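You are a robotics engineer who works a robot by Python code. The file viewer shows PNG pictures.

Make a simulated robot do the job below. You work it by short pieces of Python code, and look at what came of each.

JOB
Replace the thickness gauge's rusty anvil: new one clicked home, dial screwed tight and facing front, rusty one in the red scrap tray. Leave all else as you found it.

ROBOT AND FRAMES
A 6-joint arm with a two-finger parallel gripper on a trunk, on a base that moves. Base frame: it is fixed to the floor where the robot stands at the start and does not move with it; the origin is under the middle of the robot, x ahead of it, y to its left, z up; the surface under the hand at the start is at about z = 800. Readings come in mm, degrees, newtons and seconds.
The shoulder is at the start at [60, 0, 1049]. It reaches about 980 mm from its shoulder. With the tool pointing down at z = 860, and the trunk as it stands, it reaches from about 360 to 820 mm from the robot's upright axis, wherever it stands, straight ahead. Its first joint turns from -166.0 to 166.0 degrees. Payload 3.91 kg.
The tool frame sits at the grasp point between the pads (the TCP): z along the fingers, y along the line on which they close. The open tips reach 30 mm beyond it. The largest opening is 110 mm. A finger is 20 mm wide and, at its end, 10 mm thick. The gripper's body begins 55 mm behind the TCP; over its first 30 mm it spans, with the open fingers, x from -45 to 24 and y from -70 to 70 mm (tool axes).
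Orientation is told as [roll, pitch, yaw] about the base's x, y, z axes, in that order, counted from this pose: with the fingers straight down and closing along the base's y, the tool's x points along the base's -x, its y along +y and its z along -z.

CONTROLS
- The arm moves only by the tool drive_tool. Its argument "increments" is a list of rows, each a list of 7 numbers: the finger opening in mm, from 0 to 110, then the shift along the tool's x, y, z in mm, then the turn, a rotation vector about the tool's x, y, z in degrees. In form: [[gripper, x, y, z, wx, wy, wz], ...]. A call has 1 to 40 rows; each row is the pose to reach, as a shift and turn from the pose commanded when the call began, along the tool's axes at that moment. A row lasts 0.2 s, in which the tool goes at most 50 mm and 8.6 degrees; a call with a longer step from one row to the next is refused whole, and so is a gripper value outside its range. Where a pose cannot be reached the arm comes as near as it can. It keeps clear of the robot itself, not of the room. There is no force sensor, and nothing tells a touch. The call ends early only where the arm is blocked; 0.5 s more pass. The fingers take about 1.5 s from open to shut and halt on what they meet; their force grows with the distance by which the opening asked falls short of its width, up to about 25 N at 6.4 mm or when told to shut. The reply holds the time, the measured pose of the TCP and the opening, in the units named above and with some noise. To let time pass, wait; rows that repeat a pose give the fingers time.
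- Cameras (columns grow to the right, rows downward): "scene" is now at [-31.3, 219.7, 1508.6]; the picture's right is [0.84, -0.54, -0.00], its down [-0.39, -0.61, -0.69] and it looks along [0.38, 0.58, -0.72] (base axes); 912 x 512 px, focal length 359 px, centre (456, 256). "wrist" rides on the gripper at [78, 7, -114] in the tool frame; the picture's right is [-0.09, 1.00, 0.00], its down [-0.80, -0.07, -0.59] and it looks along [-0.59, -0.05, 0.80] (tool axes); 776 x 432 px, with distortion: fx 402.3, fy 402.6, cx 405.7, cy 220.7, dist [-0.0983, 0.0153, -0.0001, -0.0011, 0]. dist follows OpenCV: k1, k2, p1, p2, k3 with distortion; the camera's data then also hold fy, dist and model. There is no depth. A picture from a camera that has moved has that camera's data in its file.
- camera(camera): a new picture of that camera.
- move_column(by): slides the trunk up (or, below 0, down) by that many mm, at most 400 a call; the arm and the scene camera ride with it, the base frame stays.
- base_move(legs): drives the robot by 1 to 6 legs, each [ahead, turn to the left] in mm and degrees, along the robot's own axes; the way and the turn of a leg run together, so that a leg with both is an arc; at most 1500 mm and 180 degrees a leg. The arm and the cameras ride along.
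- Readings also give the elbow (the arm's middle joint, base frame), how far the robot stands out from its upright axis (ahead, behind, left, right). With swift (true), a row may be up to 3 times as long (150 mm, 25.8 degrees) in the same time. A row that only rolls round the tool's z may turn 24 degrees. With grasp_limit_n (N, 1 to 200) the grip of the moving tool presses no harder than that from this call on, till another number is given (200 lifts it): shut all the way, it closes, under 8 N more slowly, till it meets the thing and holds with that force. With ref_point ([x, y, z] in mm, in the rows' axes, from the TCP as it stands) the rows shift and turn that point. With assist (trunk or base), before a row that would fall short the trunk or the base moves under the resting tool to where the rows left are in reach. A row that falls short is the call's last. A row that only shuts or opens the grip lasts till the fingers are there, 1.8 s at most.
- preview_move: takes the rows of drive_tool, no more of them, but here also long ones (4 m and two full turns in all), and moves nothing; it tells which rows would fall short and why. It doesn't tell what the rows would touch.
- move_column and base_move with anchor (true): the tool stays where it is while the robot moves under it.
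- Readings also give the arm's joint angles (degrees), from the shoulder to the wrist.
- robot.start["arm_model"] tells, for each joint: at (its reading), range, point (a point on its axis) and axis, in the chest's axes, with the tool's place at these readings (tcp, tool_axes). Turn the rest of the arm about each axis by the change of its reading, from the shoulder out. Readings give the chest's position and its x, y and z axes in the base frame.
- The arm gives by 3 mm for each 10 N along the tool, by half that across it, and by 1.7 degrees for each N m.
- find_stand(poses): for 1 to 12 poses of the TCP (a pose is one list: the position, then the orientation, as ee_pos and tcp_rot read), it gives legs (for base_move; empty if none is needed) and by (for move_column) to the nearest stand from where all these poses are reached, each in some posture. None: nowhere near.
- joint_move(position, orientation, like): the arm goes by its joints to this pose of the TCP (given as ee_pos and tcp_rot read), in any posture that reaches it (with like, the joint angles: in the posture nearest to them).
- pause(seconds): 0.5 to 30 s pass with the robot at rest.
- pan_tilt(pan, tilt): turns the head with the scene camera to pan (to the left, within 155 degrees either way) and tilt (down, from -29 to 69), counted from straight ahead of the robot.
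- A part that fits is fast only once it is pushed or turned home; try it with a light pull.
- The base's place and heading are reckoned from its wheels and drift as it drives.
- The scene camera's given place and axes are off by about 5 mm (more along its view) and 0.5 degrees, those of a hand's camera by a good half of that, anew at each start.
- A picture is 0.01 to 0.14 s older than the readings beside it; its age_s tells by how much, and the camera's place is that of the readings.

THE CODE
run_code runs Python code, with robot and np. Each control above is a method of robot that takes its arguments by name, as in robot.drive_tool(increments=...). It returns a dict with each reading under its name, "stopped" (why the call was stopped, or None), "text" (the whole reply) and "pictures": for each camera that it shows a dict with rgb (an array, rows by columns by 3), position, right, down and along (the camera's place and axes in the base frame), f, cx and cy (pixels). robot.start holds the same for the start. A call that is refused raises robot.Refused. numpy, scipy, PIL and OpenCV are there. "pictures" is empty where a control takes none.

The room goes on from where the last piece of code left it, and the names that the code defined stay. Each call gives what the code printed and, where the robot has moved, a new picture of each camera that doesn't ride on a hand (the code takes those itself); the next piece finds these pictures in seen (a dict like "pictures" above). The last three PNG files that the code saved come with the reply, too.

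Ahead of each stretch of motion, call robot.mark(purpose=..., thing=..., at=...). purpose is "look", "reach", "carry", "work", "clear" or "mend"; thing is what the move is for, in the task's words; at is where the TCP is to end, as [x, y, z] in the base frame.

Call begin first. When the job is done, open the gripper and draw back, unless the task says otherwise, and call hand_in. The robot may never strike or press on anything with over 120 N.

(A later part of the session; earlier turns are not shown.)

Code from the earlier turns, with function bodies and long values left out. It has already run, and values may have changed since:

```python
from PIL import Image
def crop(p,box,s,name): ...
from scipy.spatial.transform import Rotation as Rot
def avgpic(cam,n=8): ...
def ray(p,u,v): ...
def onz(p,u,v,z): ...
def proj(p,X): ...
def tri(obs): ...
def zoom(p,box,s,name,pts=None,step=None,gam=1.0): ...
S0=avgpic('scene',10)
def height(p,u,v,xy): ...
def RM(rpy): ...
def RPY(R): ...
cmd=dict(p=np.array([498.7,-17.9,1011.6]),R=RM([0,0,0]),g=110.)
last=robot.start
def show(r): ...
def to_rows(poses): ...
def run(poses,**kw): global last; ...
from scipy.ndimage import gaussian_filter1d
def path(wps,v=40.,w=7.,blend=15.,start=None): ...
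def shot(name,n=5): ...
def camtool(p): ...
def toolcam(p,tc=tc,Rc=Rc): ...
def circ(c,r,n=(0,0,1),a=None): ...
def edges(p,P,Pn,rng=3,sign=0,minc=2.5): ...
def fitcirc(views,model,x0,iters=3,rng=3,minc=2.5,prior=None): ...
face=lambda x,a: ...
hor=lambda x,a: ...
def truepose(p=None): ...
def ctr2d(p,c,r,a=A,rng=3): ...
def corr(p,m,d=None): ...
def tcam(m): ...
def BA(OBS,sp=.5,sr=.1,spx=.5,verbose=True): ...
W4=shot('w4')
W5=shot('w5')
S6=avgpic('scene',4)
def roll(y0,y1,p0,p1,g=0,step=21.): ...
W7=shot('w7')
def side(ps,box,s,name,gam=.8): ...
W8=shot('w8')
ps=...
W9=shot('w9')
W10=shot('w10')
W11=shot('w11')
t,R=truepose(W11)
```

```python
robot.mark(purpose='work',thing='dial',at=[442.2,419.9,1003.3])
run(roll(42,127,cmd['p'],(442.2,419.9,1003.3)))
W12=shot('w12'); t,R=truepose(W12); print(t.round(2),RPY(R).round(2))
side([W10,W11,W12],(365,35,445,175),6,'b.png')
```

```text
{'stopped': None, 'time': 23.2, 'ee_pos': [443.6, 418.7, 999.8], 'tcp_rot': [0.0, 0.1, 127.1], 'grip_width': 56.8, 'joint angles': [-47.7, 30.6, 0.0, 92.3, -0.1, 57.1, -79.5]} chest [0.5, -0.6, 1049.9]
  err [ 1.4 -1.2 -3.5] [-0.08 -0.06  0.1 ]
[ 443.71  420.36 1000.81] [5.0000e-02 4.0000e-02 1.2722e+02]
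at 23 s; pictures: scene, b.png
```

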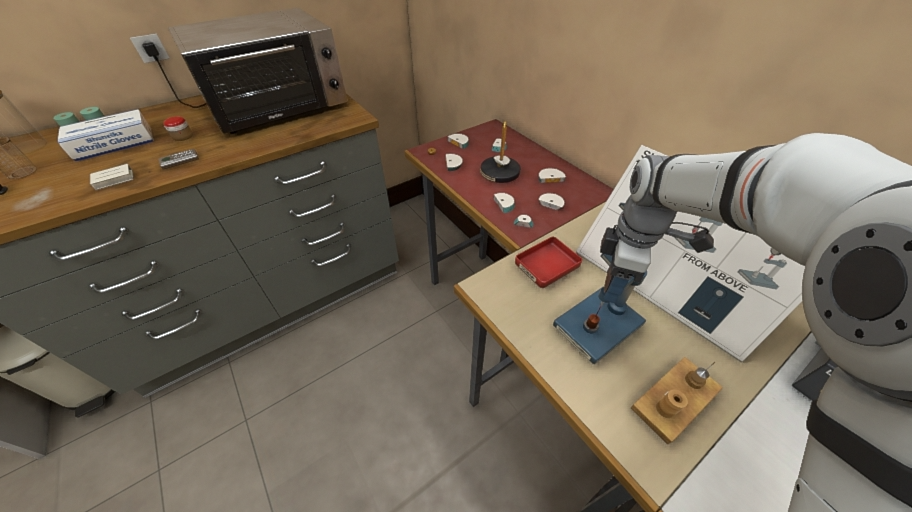

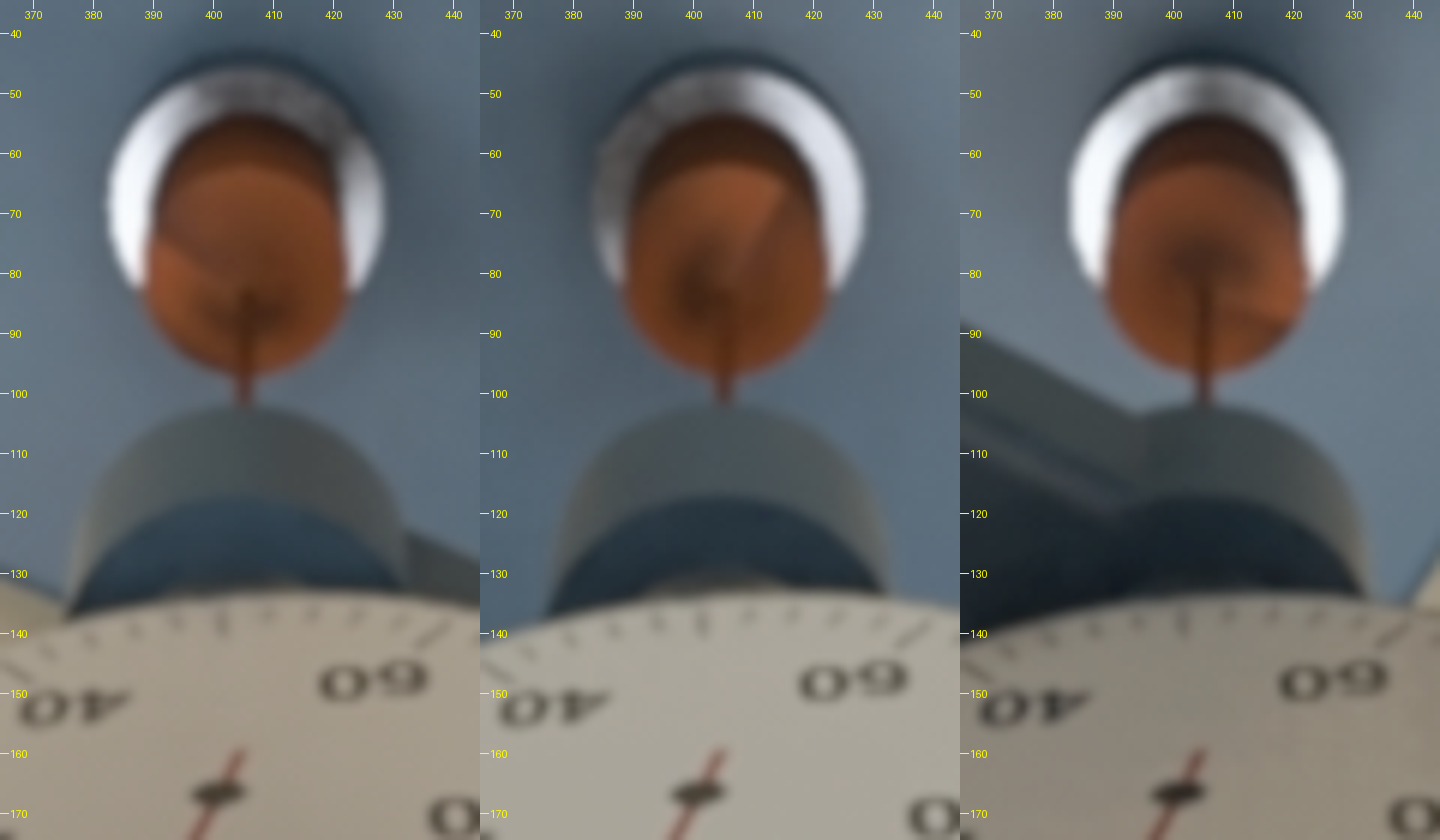

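```python
robot.mark(purpose='work',thing='dial',at=[442.2,419.9,1003.9])
run(roll(127,212,cmd['p'],(442.2,419.9,1003.9)))
W13=shot('w13'); t,R=truepose(W13); print(t.round(2),RPY(R).round(2))
side([W10,W12,W13],(365,35,445,175),6,'b.png')
```

```text
{'stopped': None, 'time': 24.7, 'ee_pos': [443.1, 420.7, 999.5], 'tcp_rot': [0.0, 0.0, -147.9], 'grip_width': 56.8, 'joint angles': [-47.7, 30.6, 0.0, 92.1, 0.0, 57.2, -164.5]} chest [0.7, -0.4, 1049.9]
  err [ 0.9  0.8 -4.4] [0.  0.  0.1]
[ 443.28  420.75 1001.06] [-3.0000e-02 -7.0000e-02 -1.4774e+02]
at 25 s; pictures: scene, b.png
```

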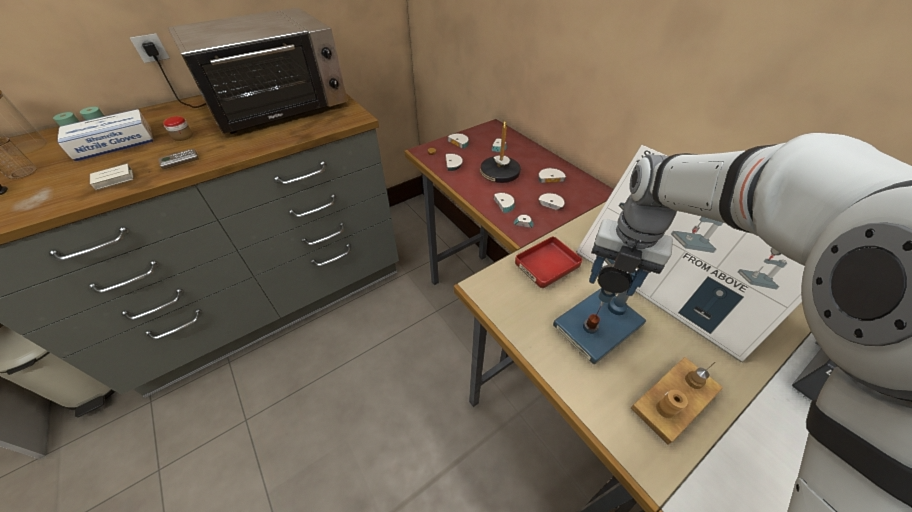

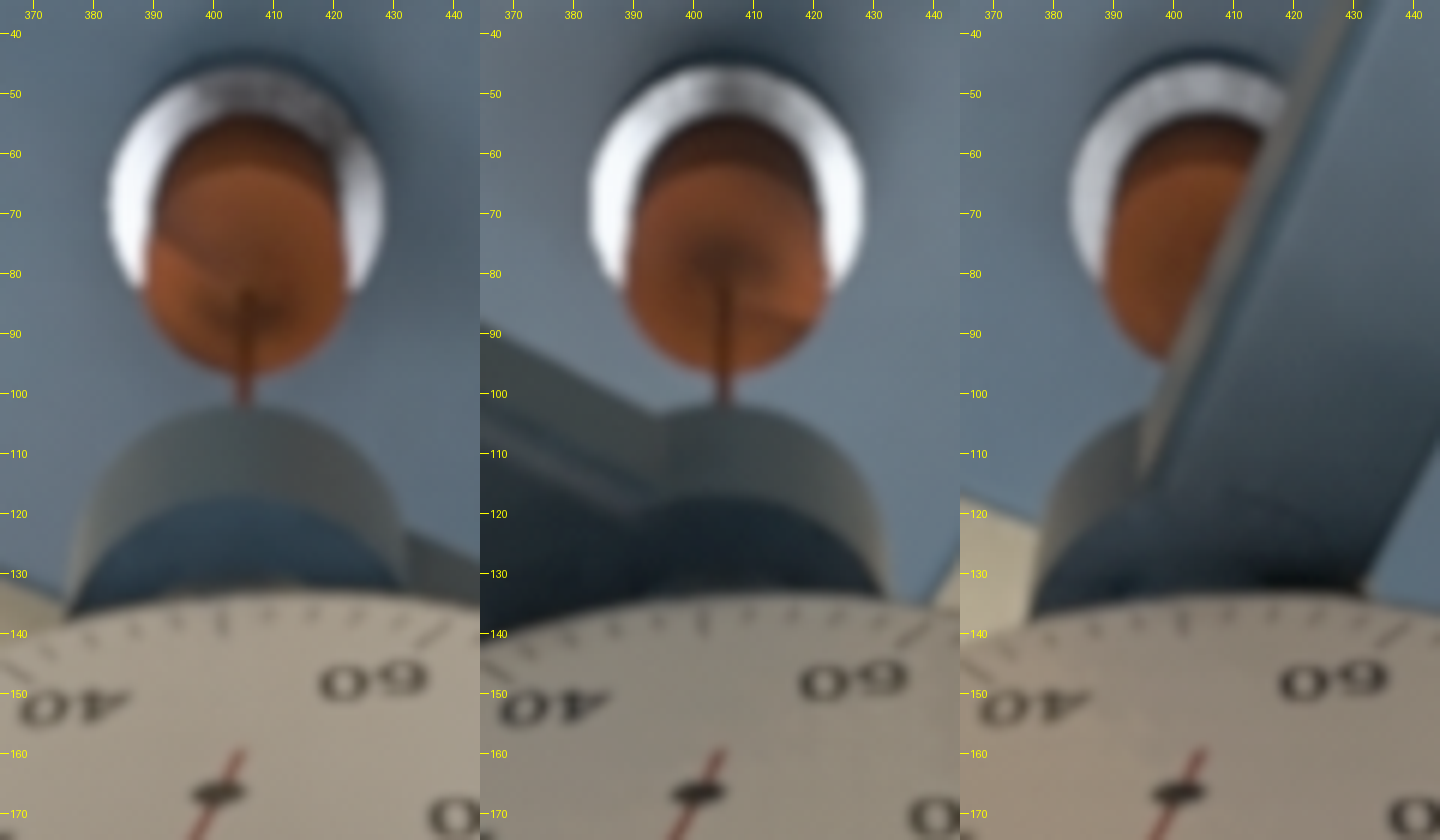

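```python
robot.mark(purpose='reach',thing='dial',at=[442.0,419.6,999.5])
ps=[((442.2,419.9,1001),RM([0,0,212]),72)]+roll(212,-58,(442.2,419.9,1001),(442.0,419.4,999.5),g=72,step=23)
ps[-1]=(ps[-1][0],ps[-1][1],50)
run(ps)
W14=shot('w14'); t,R=truepose(W14); print(t.round(2),RPY(R).round(2))
side([W4,W14],(320,35,490,280),4,'b.png')
```

```text
{'stopped': None, 'time': 28.0, 'ee_pos': [441.9, 419.6, 998.7], 'tcp_rot': [-0.2, -0.1, -58.1], 'grip_width': 50.1, 'joint angles': [-47.7, 30.7, 0.0, 92.3, -0.1, 57.2, 105.7]} chest [0.2, 0.6, 1049.3]
  err [-0.1  0.2 -0.8] [-0.19  0.12 -0.1 ]
[ 441.71  421.85 1000.71] [ -0.08  -0.1  -57.82]
at 28 s; pictures: scene, b.png
```

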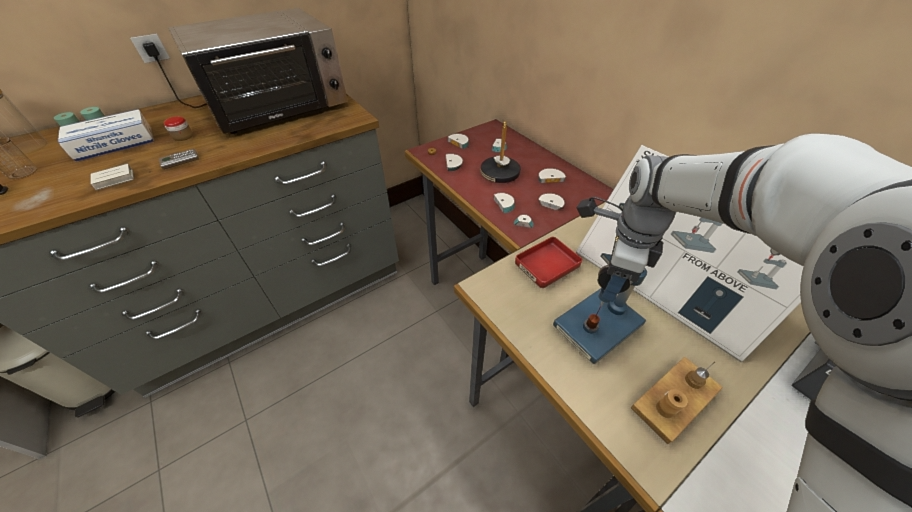

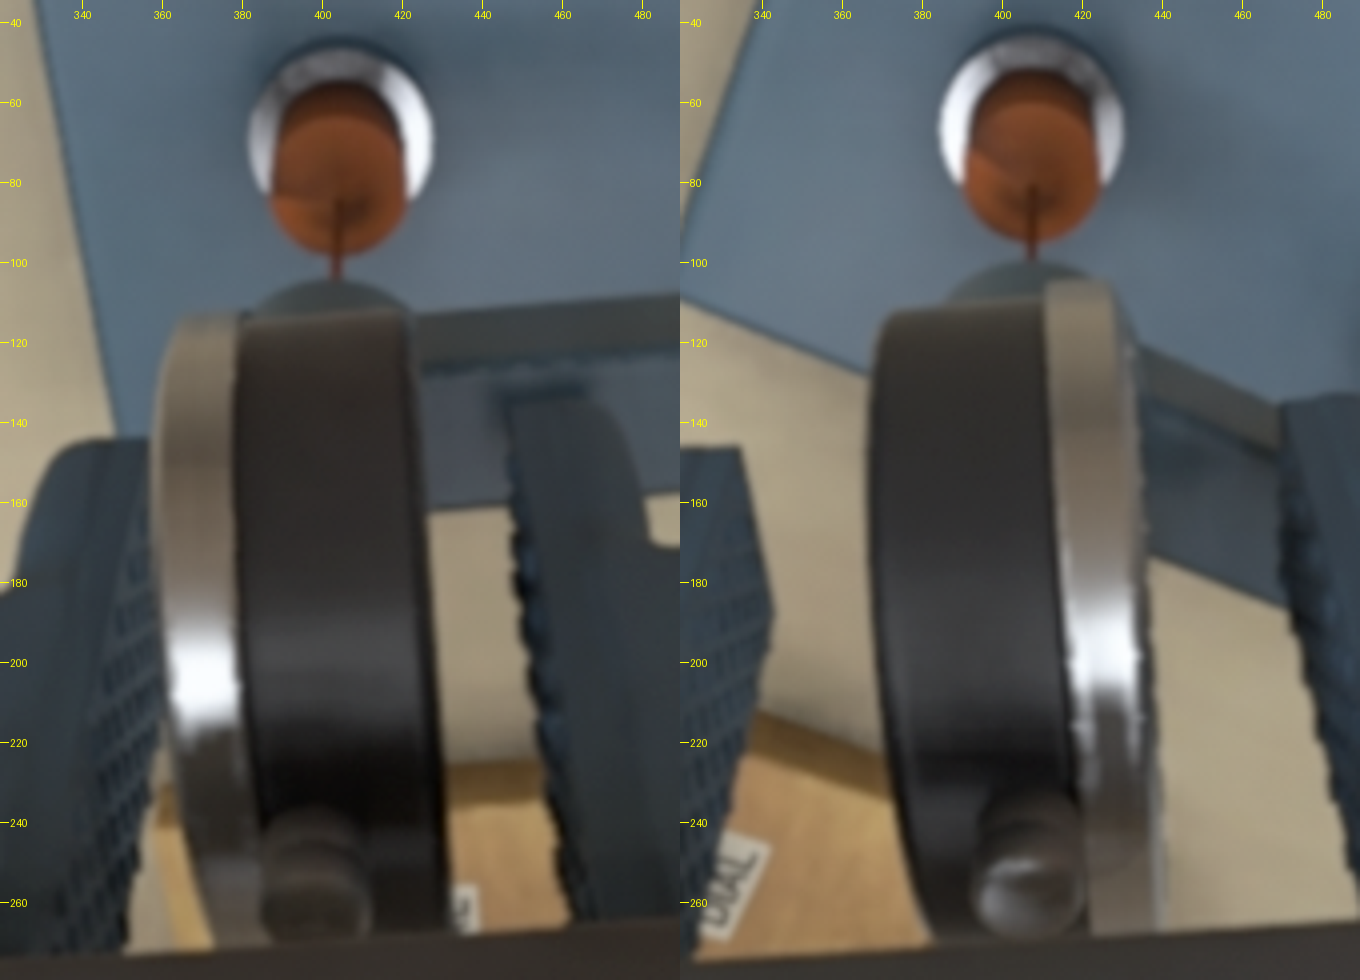

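```python
robot.mark(purpose='reach',thing='dial',at=[442.6,419.9,999.5])
run([((442.6,419.9,999.5),RM([0,0,-58]),30),((442.6,419.9,999.5),RM([0,0,-58]),0)])
W15=shot('w15'); t,R=truepose(W15); print(t.round(2),RPY(R).round(2))
robot.mark(purpose='work',thing='dial',at=[442.4,420,1004])
run(roll(-58,42,cmd['p'],(442.4,420,1004)))
W16=shot('w16'); t,R=truepose(W16); print(t.round(2),RPY(R).round(2))
side([W14,W15,W16],(365,35,445,175),6,'b.png')
```

```text
{'stopped': None, 'time': 29.2, 'ee_pos': [441.9, 420.4, 998.9], 'tcp_rot': [-0.2, -0.2, -57.9], 'grip_width': 19.7, 'joint angles': [-47.7, 30.8, 0.0, 92.0, -0.1, 57.2, 105.7]} chest [0.2, 0.6, 1049.3]
  err [-0.7  0.5 -0.6] [-0.28  0.06  0.1 ]
[441.66 420.71 999.44] [ -0.09  -0.12 -57.95]
{'stopped': None, 'time': 30.8, 'ee_pos': [441.9, 419.0, 998.6], 'tcp_rot': [-0.1, -0.1, 42.2], 'grip_width': 19.7, 'joint angles': [-47.7, 30.6, 0.0, 92.4, -0.1, 56.9, 5.6]} chest [0.4, 0.7, 1049.2]
  err [-0.5 -1.  -5.4] [-0.01 -0.14  0.2 ]
[441.99 419.21 999.62] [ 4.000e-02 -1.900e-01  4.223e+01]
at 31 s; pictures: scene, b.png
```

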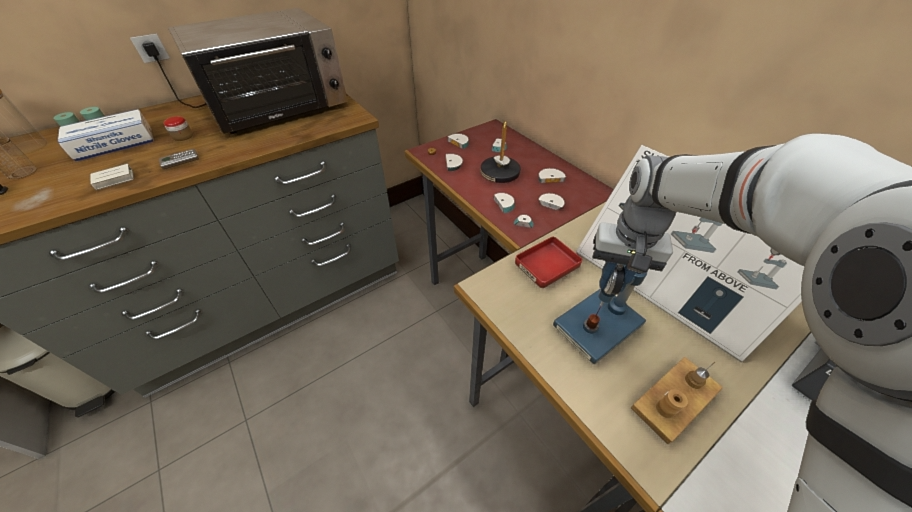

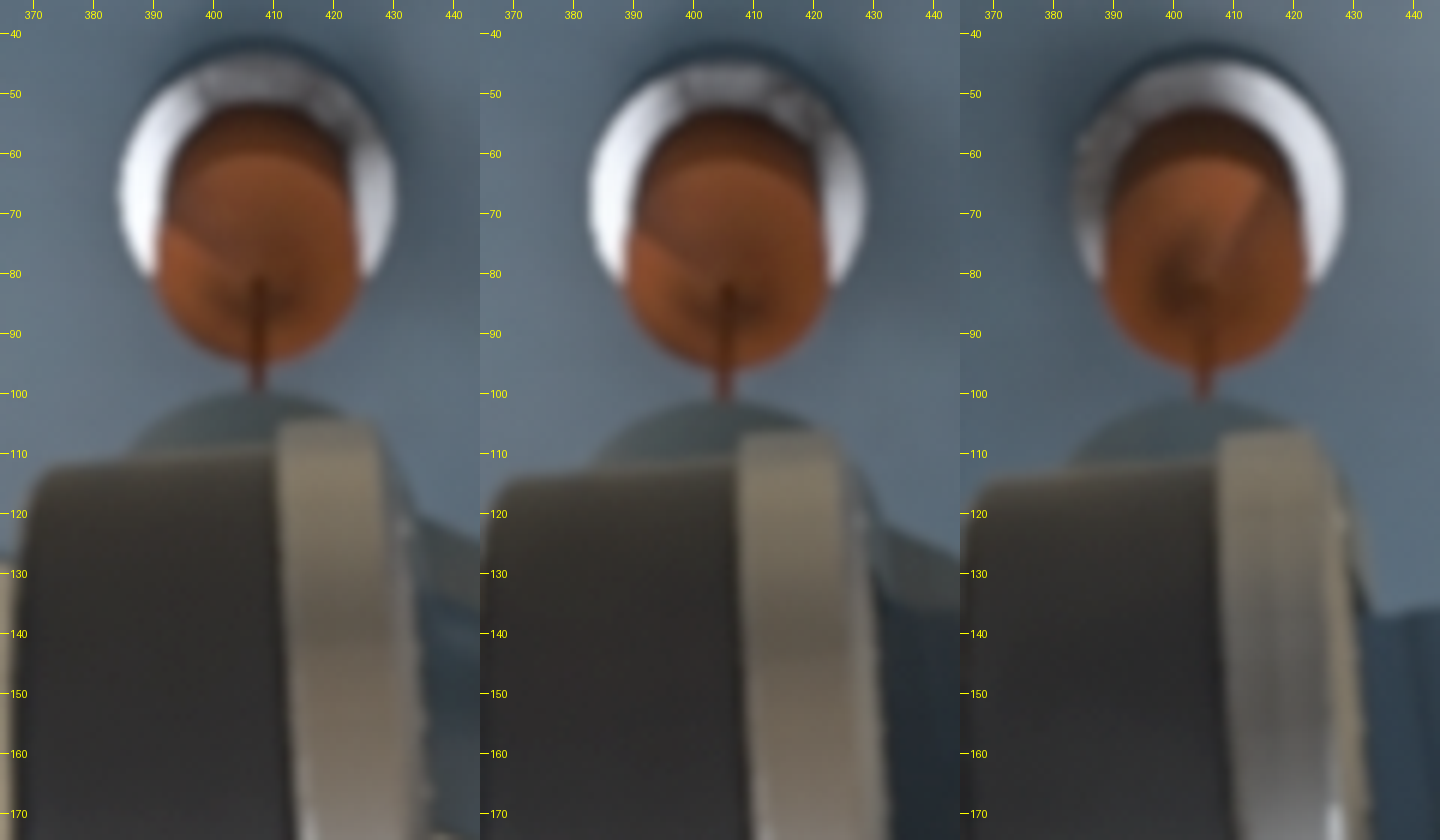

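```python
robot.mark(purpose='work',thing='dial',at=[442.4,420,1004])
run(roll(42,127,cmd['p'],(442.4,420,1004)))
W17=shot('w17'); t,R=truepose(W17); print(t.round(2),RPY(R).round(2))
side([W15,W16,W17],(365,35,445,175),6,'b.png')
```

```text
{'stopped': None, 'time': 32.3, 'ee_pos': [442.7, 419.9, 999.2], 'tcp_rot': [0.0, -0.1, 127.1], 'grip_width': 19.7, 'joint angles': [-47.6, 30.6, 0.0, 92.3, 0.1, 57.1, -79.5]} chest [0.6, 0.9, 1049.3]
  err [ 0.3 -0.1 -4.8] [0.08 0.06 0.1 ]
[ 443.91  421.01 1001.58] [ 2.0000e-02 -1.6000e-01  1.2707e+02]
at 32 s; pictures: scene, b.png
```

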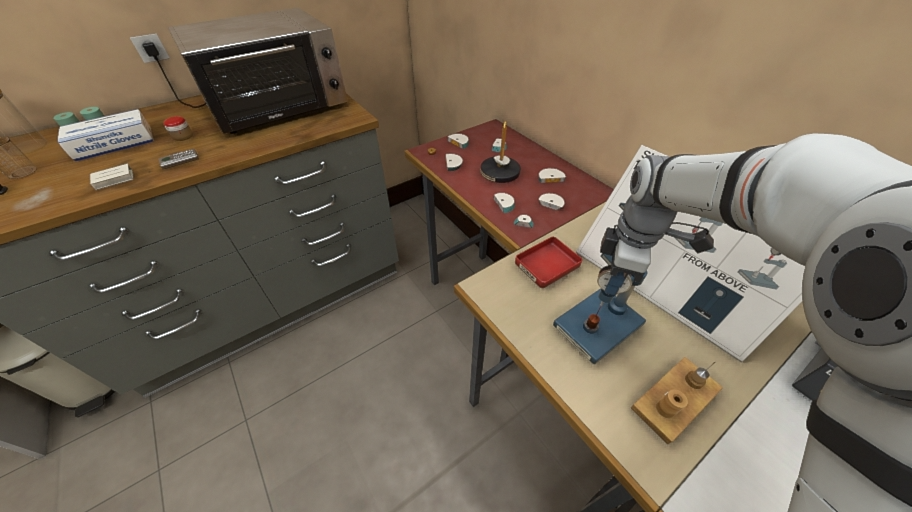

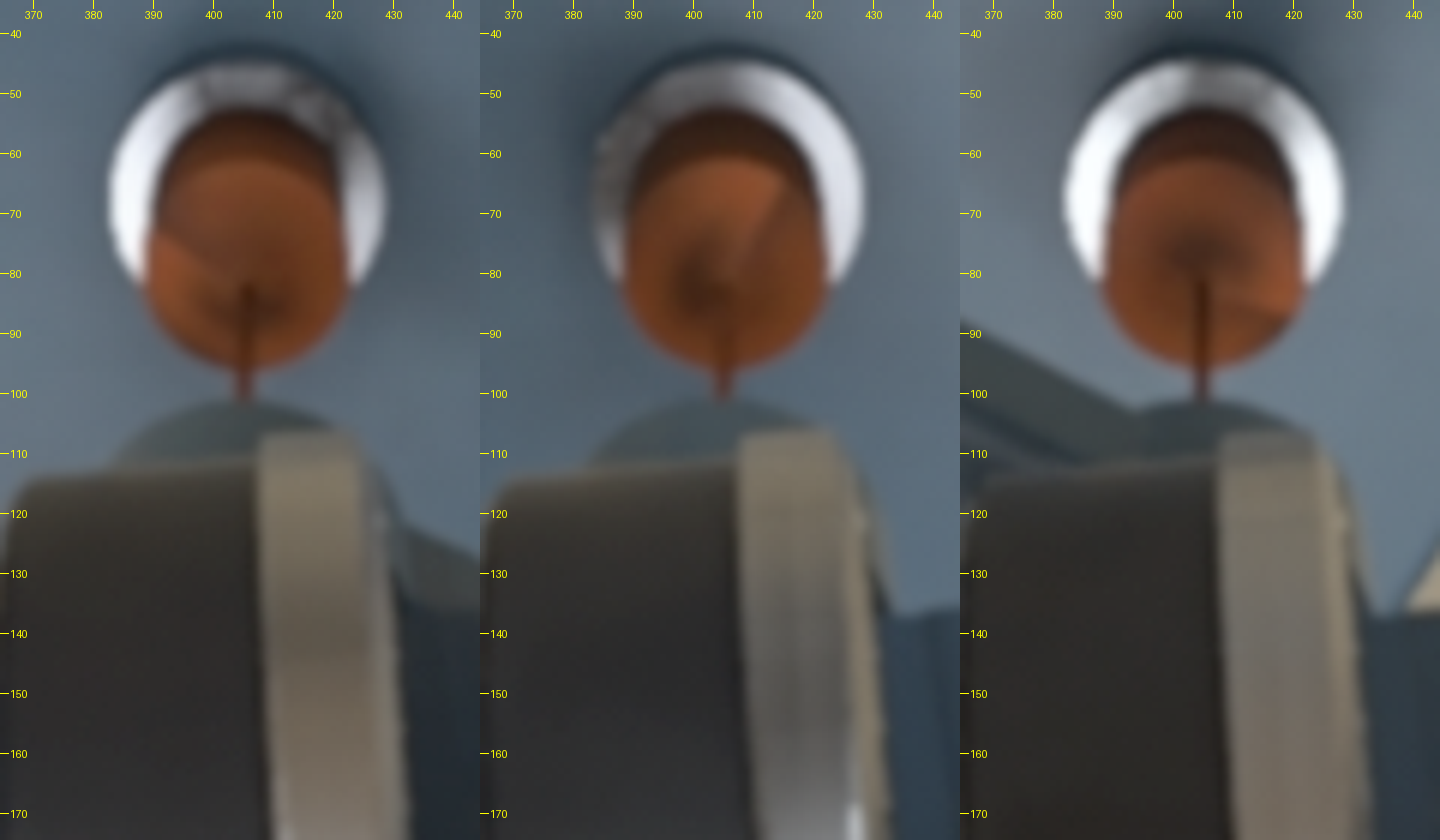

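```python
robot.mark(purpose='work',thing='dial',at=[442.4,420,1004.5])
run(roll(127,212,cmd['p'],(442.4,420,1004.5)))
W18=shot('w18'); t,R=truepose(W18); print(t.round(2),RPY(R).round(2))
side([W15,W17,W18],(365,35,445,175),6,'b.png')
S18=avgpic('scene',8)
side([S0,S6,S18],(580,270,630,340),9,'c.png')
```

```text
{'stopped': None, 'time': 33.8, 'ee_pos': [442.8, 420.4, 999.5], 'tcp_rot': [-0.1, 0.0, -147.8], 'grip_width': 19.7, 'joint angles': [-47.7, 30.7, 0.0, 92.1, 0.0, 57.3, -164.4]} chest [0.4, 0.3, 1050.0]
  err [ 0.4  0.4 -5. ] [0.08 0.05 0.2 ]
[ 443.51  422.42 1001.18] [ 1.4000e-01 -2.4000e-01 -1.4786e+02]
at 34 s; pictures: scene, b.png, c.png
```

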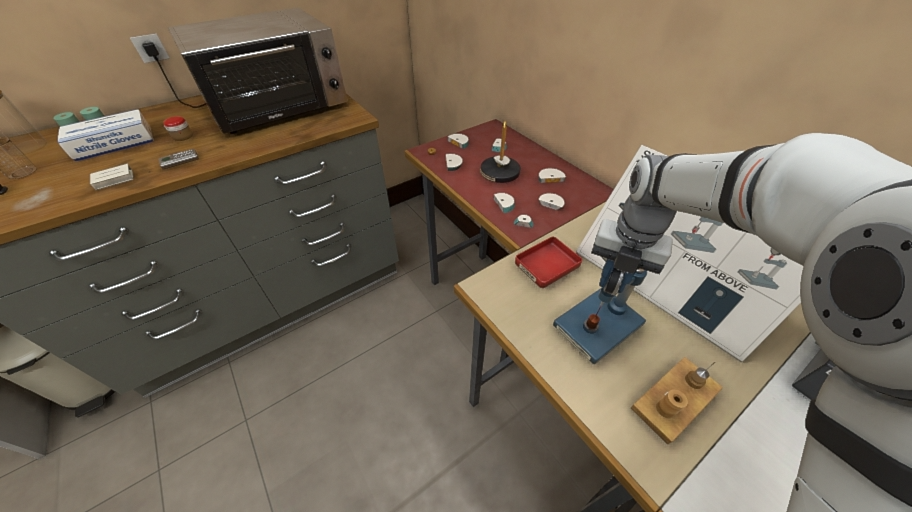

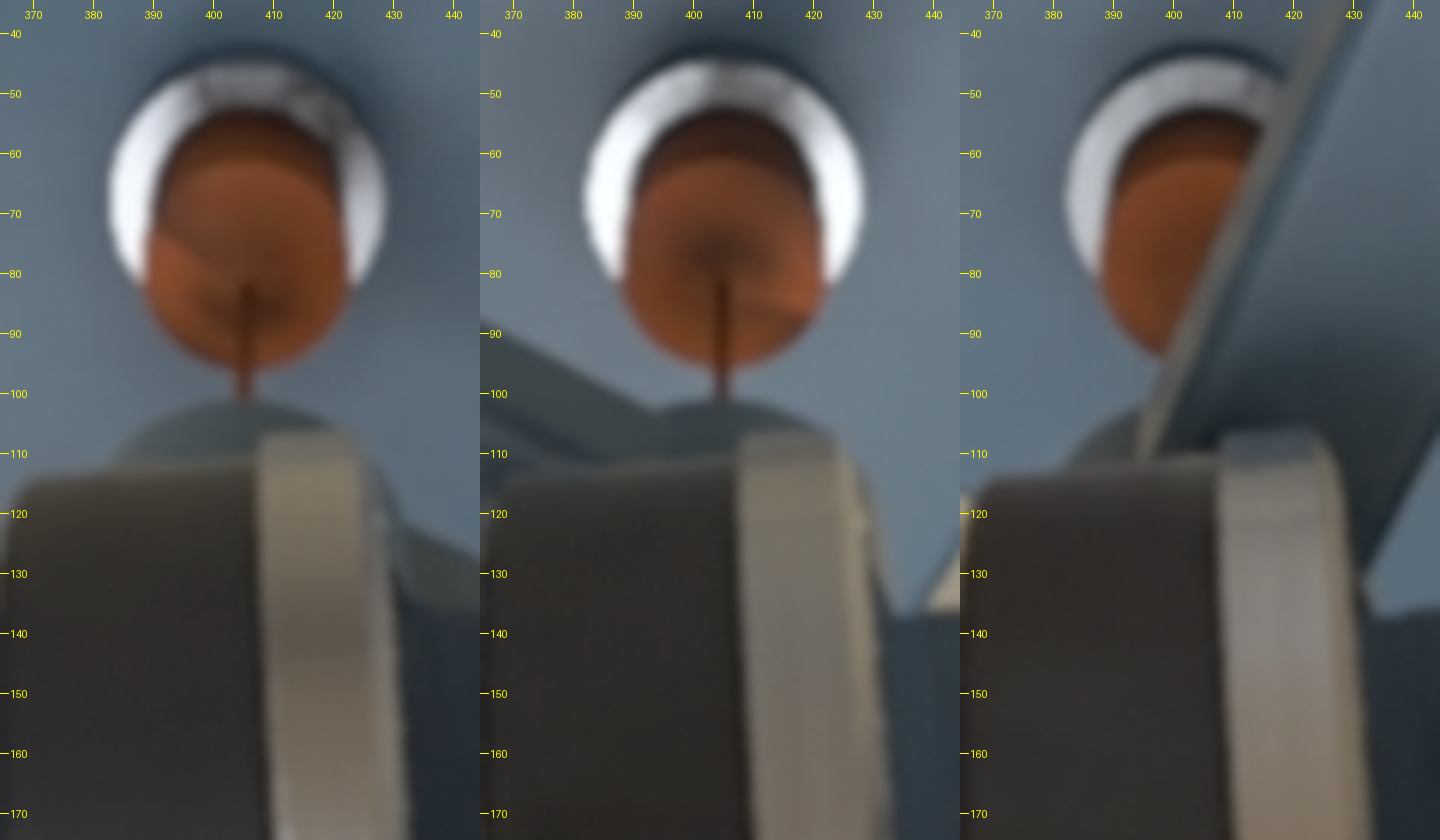

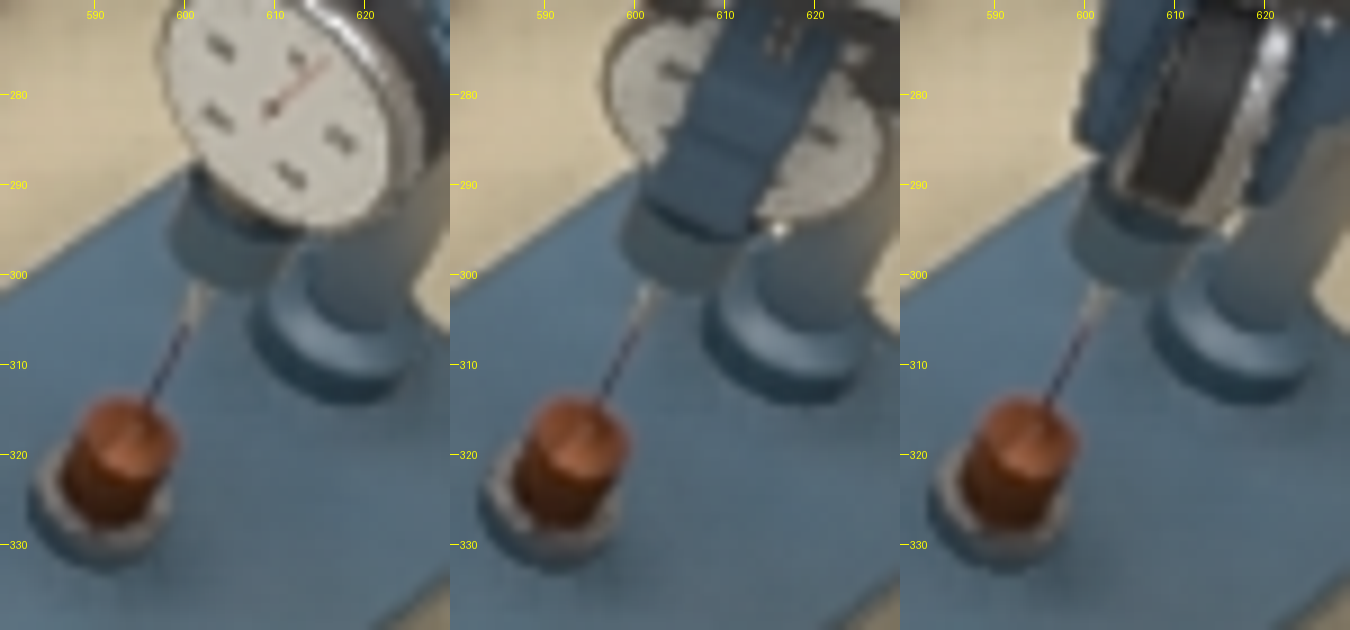

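```python
robot.mark(purpose='reach',thing='dial',at=[442.6,419.9,1000])
ps=[((442.4,420,1001.5),RM([0,0,212]),50),((442.4,420,1001.5),RM([0,0,212]),72)]+roll(212,-58,(442.4,420,1001.5),(442.5,419.7,1000),g=72,step=23)
ps.append(((442.5,419.7,1000),RM([0,0,-58]),0))
run(ps)
W19=shot('w19'); t,R=truepose(W19); print(t.round(2),RPY(R).round(2))
robot.mark(purpose='work',thing='dial',at=[442.4,420,1004.5])
run(roll(-58,32,cmd['p'],(442.4,420,1004.5)))
W20=shot('w20'); t,R=truepose(W20); print(t.round(2),RPY(R).round(2))
side([W10,W19,W20],(365,35,445,175),6,'b.png')
```

```text
{'stopped': None, 'time': 39.2, 'ee_pos': [442.6, 420.1, 999.1], 'tcp_rot': [-0.1, 0.1, -58.2], 'grip_width': 57.4, 'joint angles': [-47.6, 30.8, 0.0, 92.1, 0.1, 57.2, 105.8]} chest [-0.1, -0.0, 1048.2]
  err [ 0.1  0.4 -0.9] [ 0.03  0.14 -0.2 ]
[ 441.92  421.02 1000.55] [-5.000e-02  9.000e-02 -5.827e+01]
{'stopped': None, 'time': 40.8, 'ee_pos': [442.5, 420.3, 999.4], 'tcp_rot': [-0.1, 0.2, 32.1], 'grip_width': 57.4, 'joint angles': [-47.7, 30.7, 0.0, 92.0, 0.0, 57.5, 15.5]} chest [1.2, 0.9, 1048.7]
  err [ 0.1  0.3 -5.1] [-0.19  0.12  0.1 ]
[ 443.19  420.45 1001.62] [2.000e-02 3.300e-01 3.211e+01]
at 41 s; pictures: scene, b.png
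```

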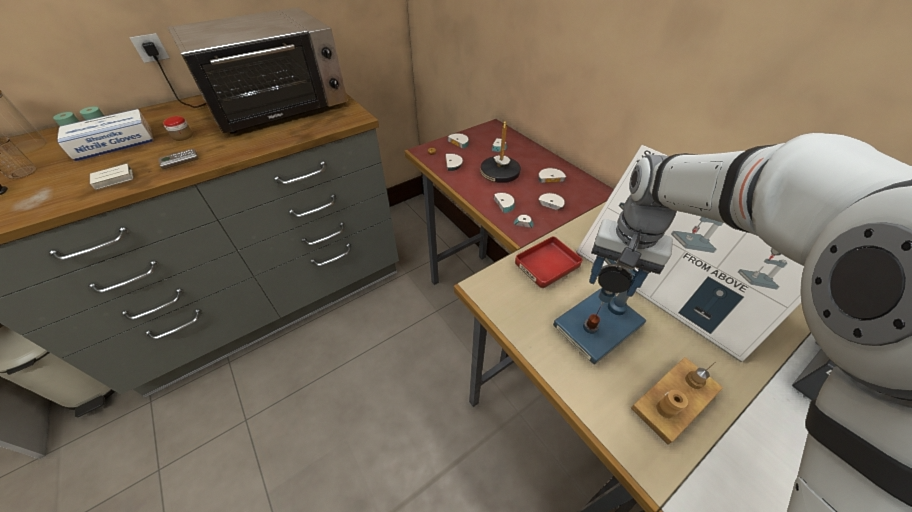

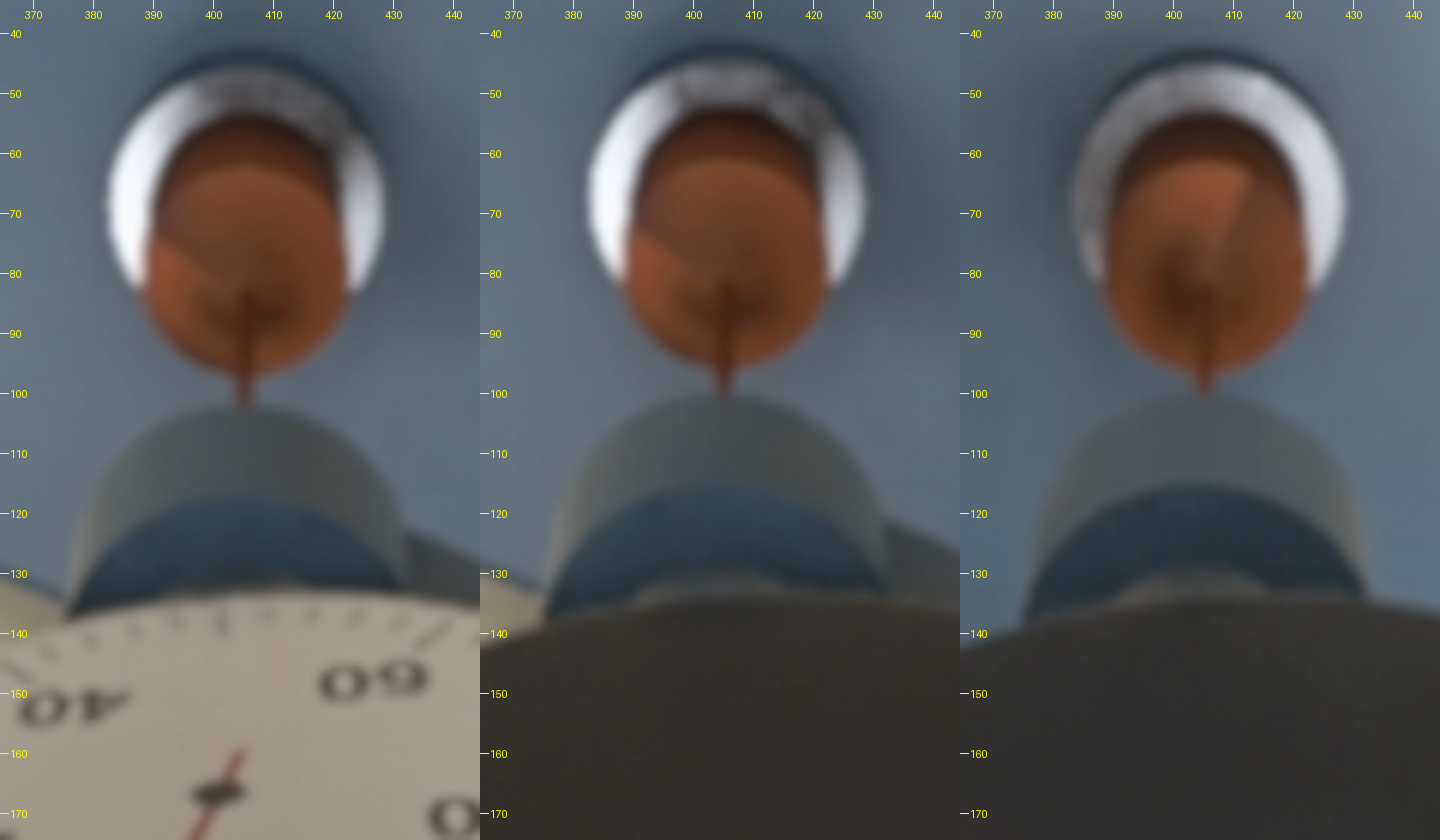

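```python
robot.mark(purpose='work',thing='dial',at=[442.4,420,1005])
run(roll(32,132,cmd['p'],(442.4,420,1004.8)))
W21=shot('w21'); t,R=truepose(W21); print(t.round(2),RPY(R).round(2))
if last['ee_pos'][2]<1002:
    run(roll(132,212,cmd['p'],(442.4,420,1005)))
    W22=shot('w22'); t,R=truepose(W22); print(t.round(2),RPY(R).round(2))
    side([W19,W21,W22],(365,35,445,175),6,'b.png')
```

```text
{'stopped': None, 'time': 42.3, 'ee_pos': [442.3, 420.3, 999.7], 'tcp_rot': [0.0, 0.2, 132.1], 'grip_width': 57.4, 'joint angles': [-47.8, 30.5, 0.0, 92.3, -0.3, 57.1, -84.2]} chest [1.1, 0.7, 1048.8]
  err [-0.1  0.3 -5.1] [-0.15 -0.13  0.1 ]
[ 443.15  421.11 1000.66] [5.0000e-02 2.2000e-01 1.3219e+02]
{'stopped': None, 'time': 43.9, 'ee_pos': [442.0, 420.1, 1005.4], 'tcp_rot': [0.1, 0.3, -147.8], 'grip_width': 57.4, 'joint angles': [-47.7, 30.2, 0.0, 92.0, -0.2, 57.6, -164.4]} chest [0.7, 0.4, 1048.8]
  err [-0.4  0.1  0.4] [ 0.07 -0.31  0.2 ]
[ 442.01  422.21 1005.32] [ 1.3000e-01  2.4000e-01 -1.4784e+02]
at 44 s; pictures: scene, b.png
```

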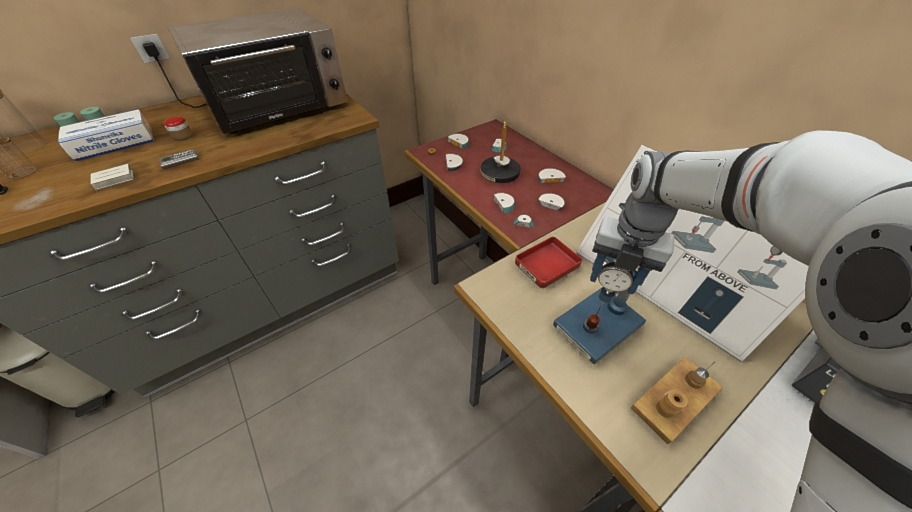

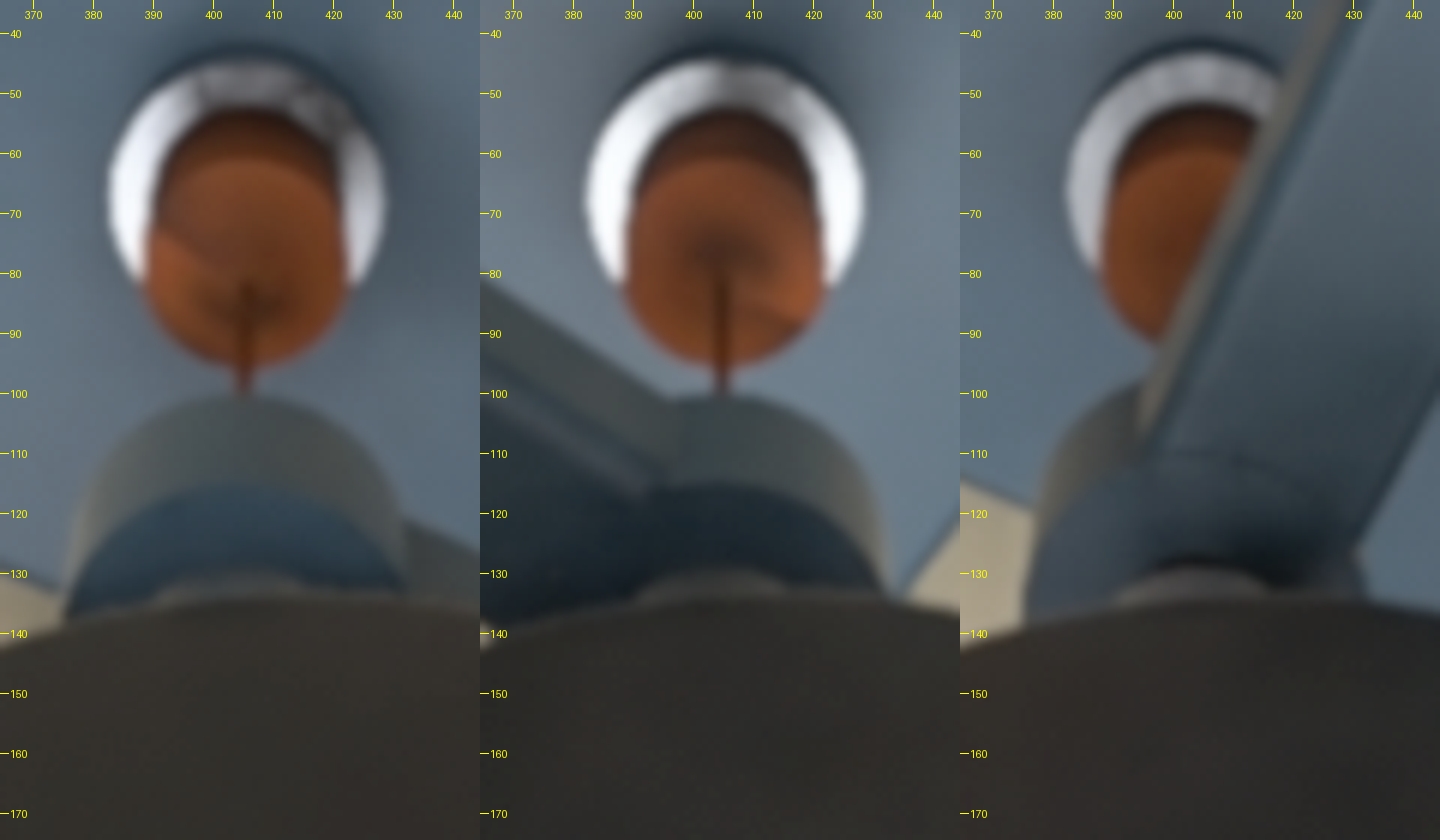

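```python
def path(wps,v=40.,w=7.,blend=15.,start=None):
    P=[tuple(start or (cmd['p'],cmd['R'],cmd['g']))+(v,)]+[(np.array(q[0],float),q[1],q[2],q[3] if len(q)>3 else v) for q in wps]
    dp=[];dq=[];dg=[]
    for (p0,Ra,g0,_),(p1,Rb,g1,vv) in zip(P[:-1],P[1:]):
        rv=Rot.from_matrix(Ra.T@Rb).as_rotvec()
        T=max(np.linalg.norm(p1-p0)/vv,np.degrees(np.linalg.norm(rv))/w,abs(g1-g0)/16,0.2)
        n=int(np.ceil(T*40))
        for s in np.arange(n)/n:
            dp.append(p0+(p1-p0)*s); dq.append(Rot.from_matrix(Ra@Rot.from_rotvec(rv*s).as_matrix()).as_quat()); dg.append(g0+(g1-g0)*s)
    dp.append(P[-1][0]);dq.append(Rot.from_matrix(P[-1][1]).as_quat());dg.append(P[-1][2])
    dq=np.array(dq)
    for i in range(1,len(dq)):
        if dq[i]@dq[i-1]<0: dq[i]*=-1
    A_=np.c_[np.array(dp),dq,np.array(dg)]
    sig=blend; pad=int(2*sig)
    A_=np.r_[np.repeat(A_[:1],pad,0),A_,np.repeat(A_[-1:],pad,0)]
    A_=gaussian_filter1d(A_,sig,axis=0,mode='nearest',truncate=2.0)
    n=int(np.ceil((len(A_)-1)/40)); idx=np.round(np.linspace(0,len(A_)-1,n+1)).astype(int)[1:]
    out=[(A_[i,:3],Rot.from_quat(A_[i,3:7]).as_matrix(),float(np.clip(A_[i,7],0,110))) for i in idx]
    out[-1]=(P[-1][0],P[-1][1],P[-1][2])
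    return out
def pr(ps):
    for p,R,g in ps: print(np.round(p,1),RPY(R).round(1),round(g,1))
ps=path([((442.4,420,1072),RM([0,0,212]),0,17),((438,345,1066),RM([0,0,198]),0,36),((431,222,1010),RM([0,0,181]),0,36),((431,222,982),RM([0,0,181]),0,20)])
pr(ps); print(robot.preview_move(increments=to_rows(ps))['text'])
robot.mark(purpose='carry',thing='dial',at=[431,222,920])
run(ps)
W23=shot('w23'); t,R=truepose(W23); print(t.round(2),RPY(R).round(2))
zoom(W23,(0,0,776,300),1.6,'a.png'); zoom(W23,(340,40,470,170),7,'b.png',gam=.7)
S23=avgpic('scene',8); zoom(S23,(570,250,740,440),5,'c.png')
```

```text
[ 442.4  420.  1009.7] [   0.    0. -148.] 0.0
[ 442.4  420.  1025.4] [   0.    0. -148.] 0.0
[ 442.4  420.  1041.9] [   0.    0. -148.] 0.0
[ 442.4  420.  1058.9] [   0.    0. -148.] 0.0
[ 441.9  410.8 1070.3] [   0.     0.  -149.7] 0.0
[ 439.9  378.  1068.6] [   0.     0.  -155.8] 0.0
[ 437.9  343.7 1063.9] [   0.    0. -162.] 0.0
[ 436.1  311.6 1050.8] [   0.     0.  -166.6] 0.0
[ 434.3  279.8 1036.3] [   0.    0. -171.] 0.0
[ 432.4  247.3 1021.5] [   0.     0.  -175.5] 0.0
[ 431.1  223.9 1005.7] [   0.     0.  -178.7] 0.0
[431.  222.  987.5] [   0.    0. -179.] 0.0
[431. 222. 982.] [   0.    0. -179.] 0
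every row is in reach
{'stopped': None, 'time': 46.9, 'ee_pos': [432.9, 221.6, 983.0], 'tcp_rot': [-0.1, 0.1, -179.0], 'grip_width': 57.4, 'joint angles': [-30.7, 15.7, 0.0, 119.4, 0.1, 44.8, -150.3]} chest [0.5, 0.3, 1049.2]
  err [ 1.9 -0.4  1. ] [ 0.1 -0.1  0. ]
[433.11 222.9  984.32] [-1.0000e-02  1.8000e-01 -1.7905e+02]
at 47 s; pictures: scene, a.png, b.png, c.png
```

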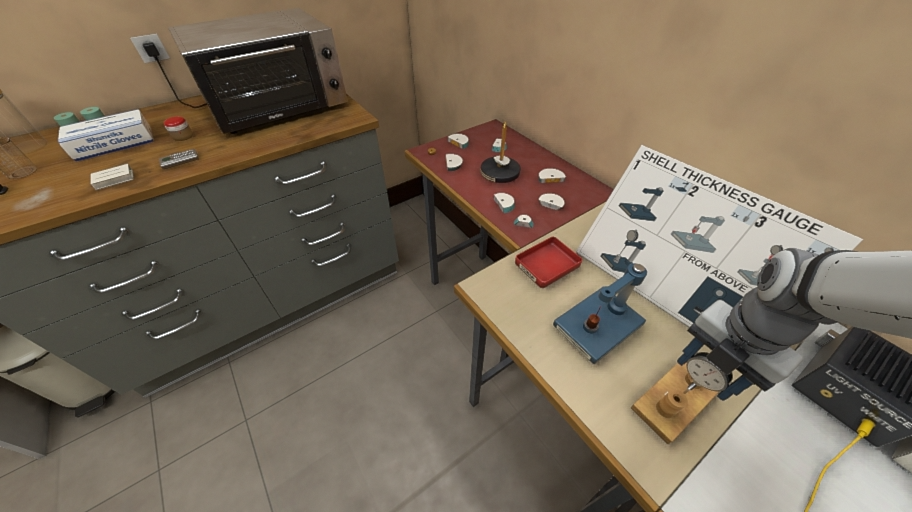

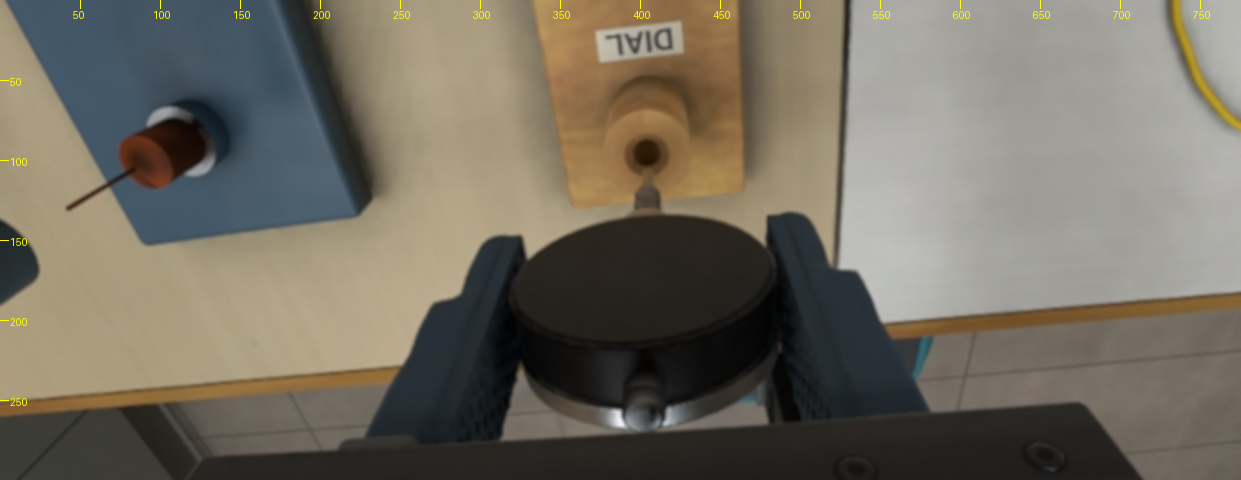

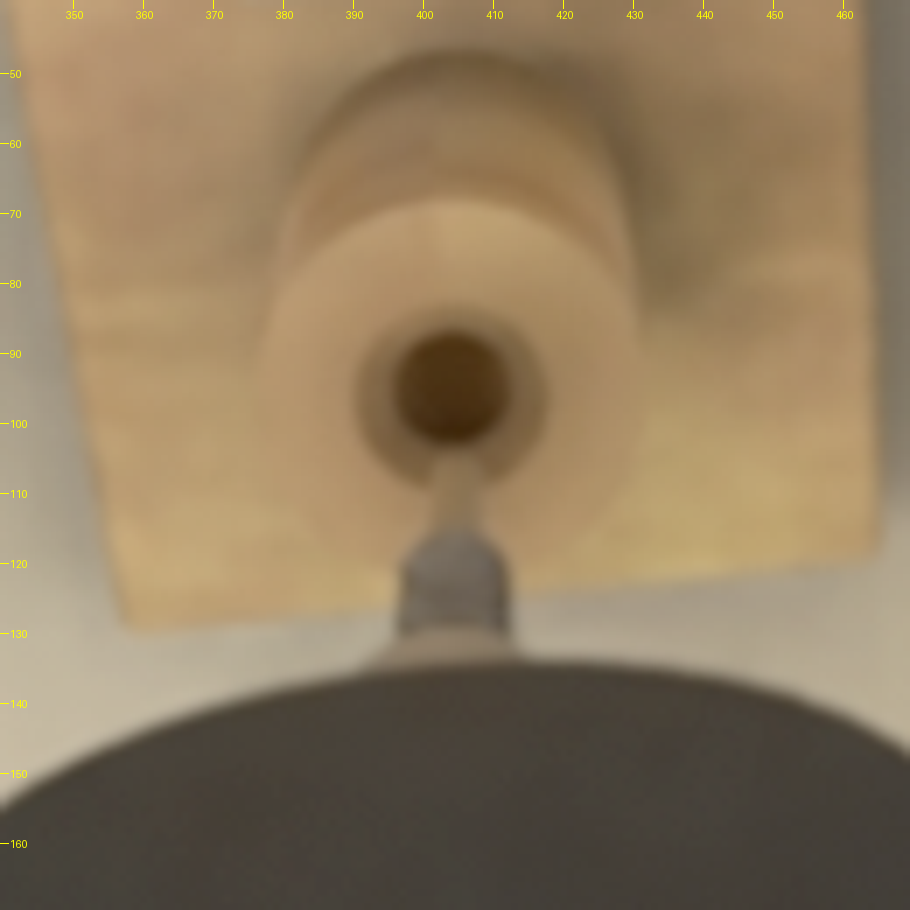

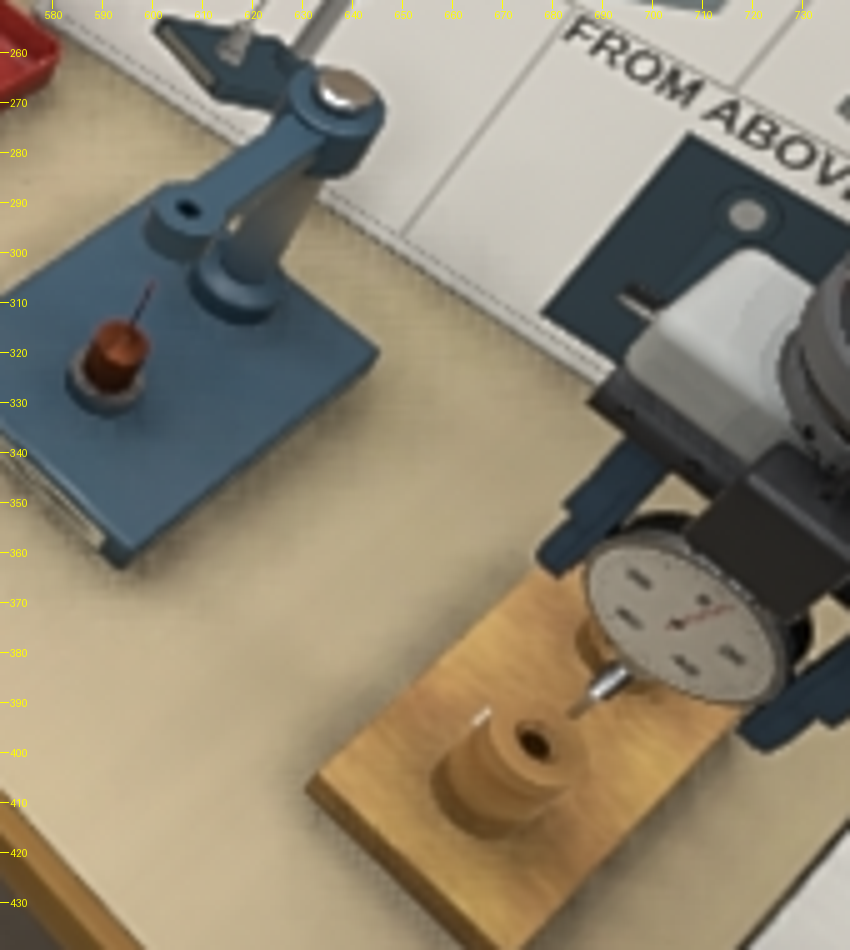

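```python
zoom(W23,(355,0,445,55),8,'a.png'); zoom(W23,(0,50,240,170),5,'b.png',gam=.7); zoom(W8,(530,5,776,245),4.5,'c.png',gam=.8)
```

```text
at 47 s; pictures: a.png, b.png, c.png
```

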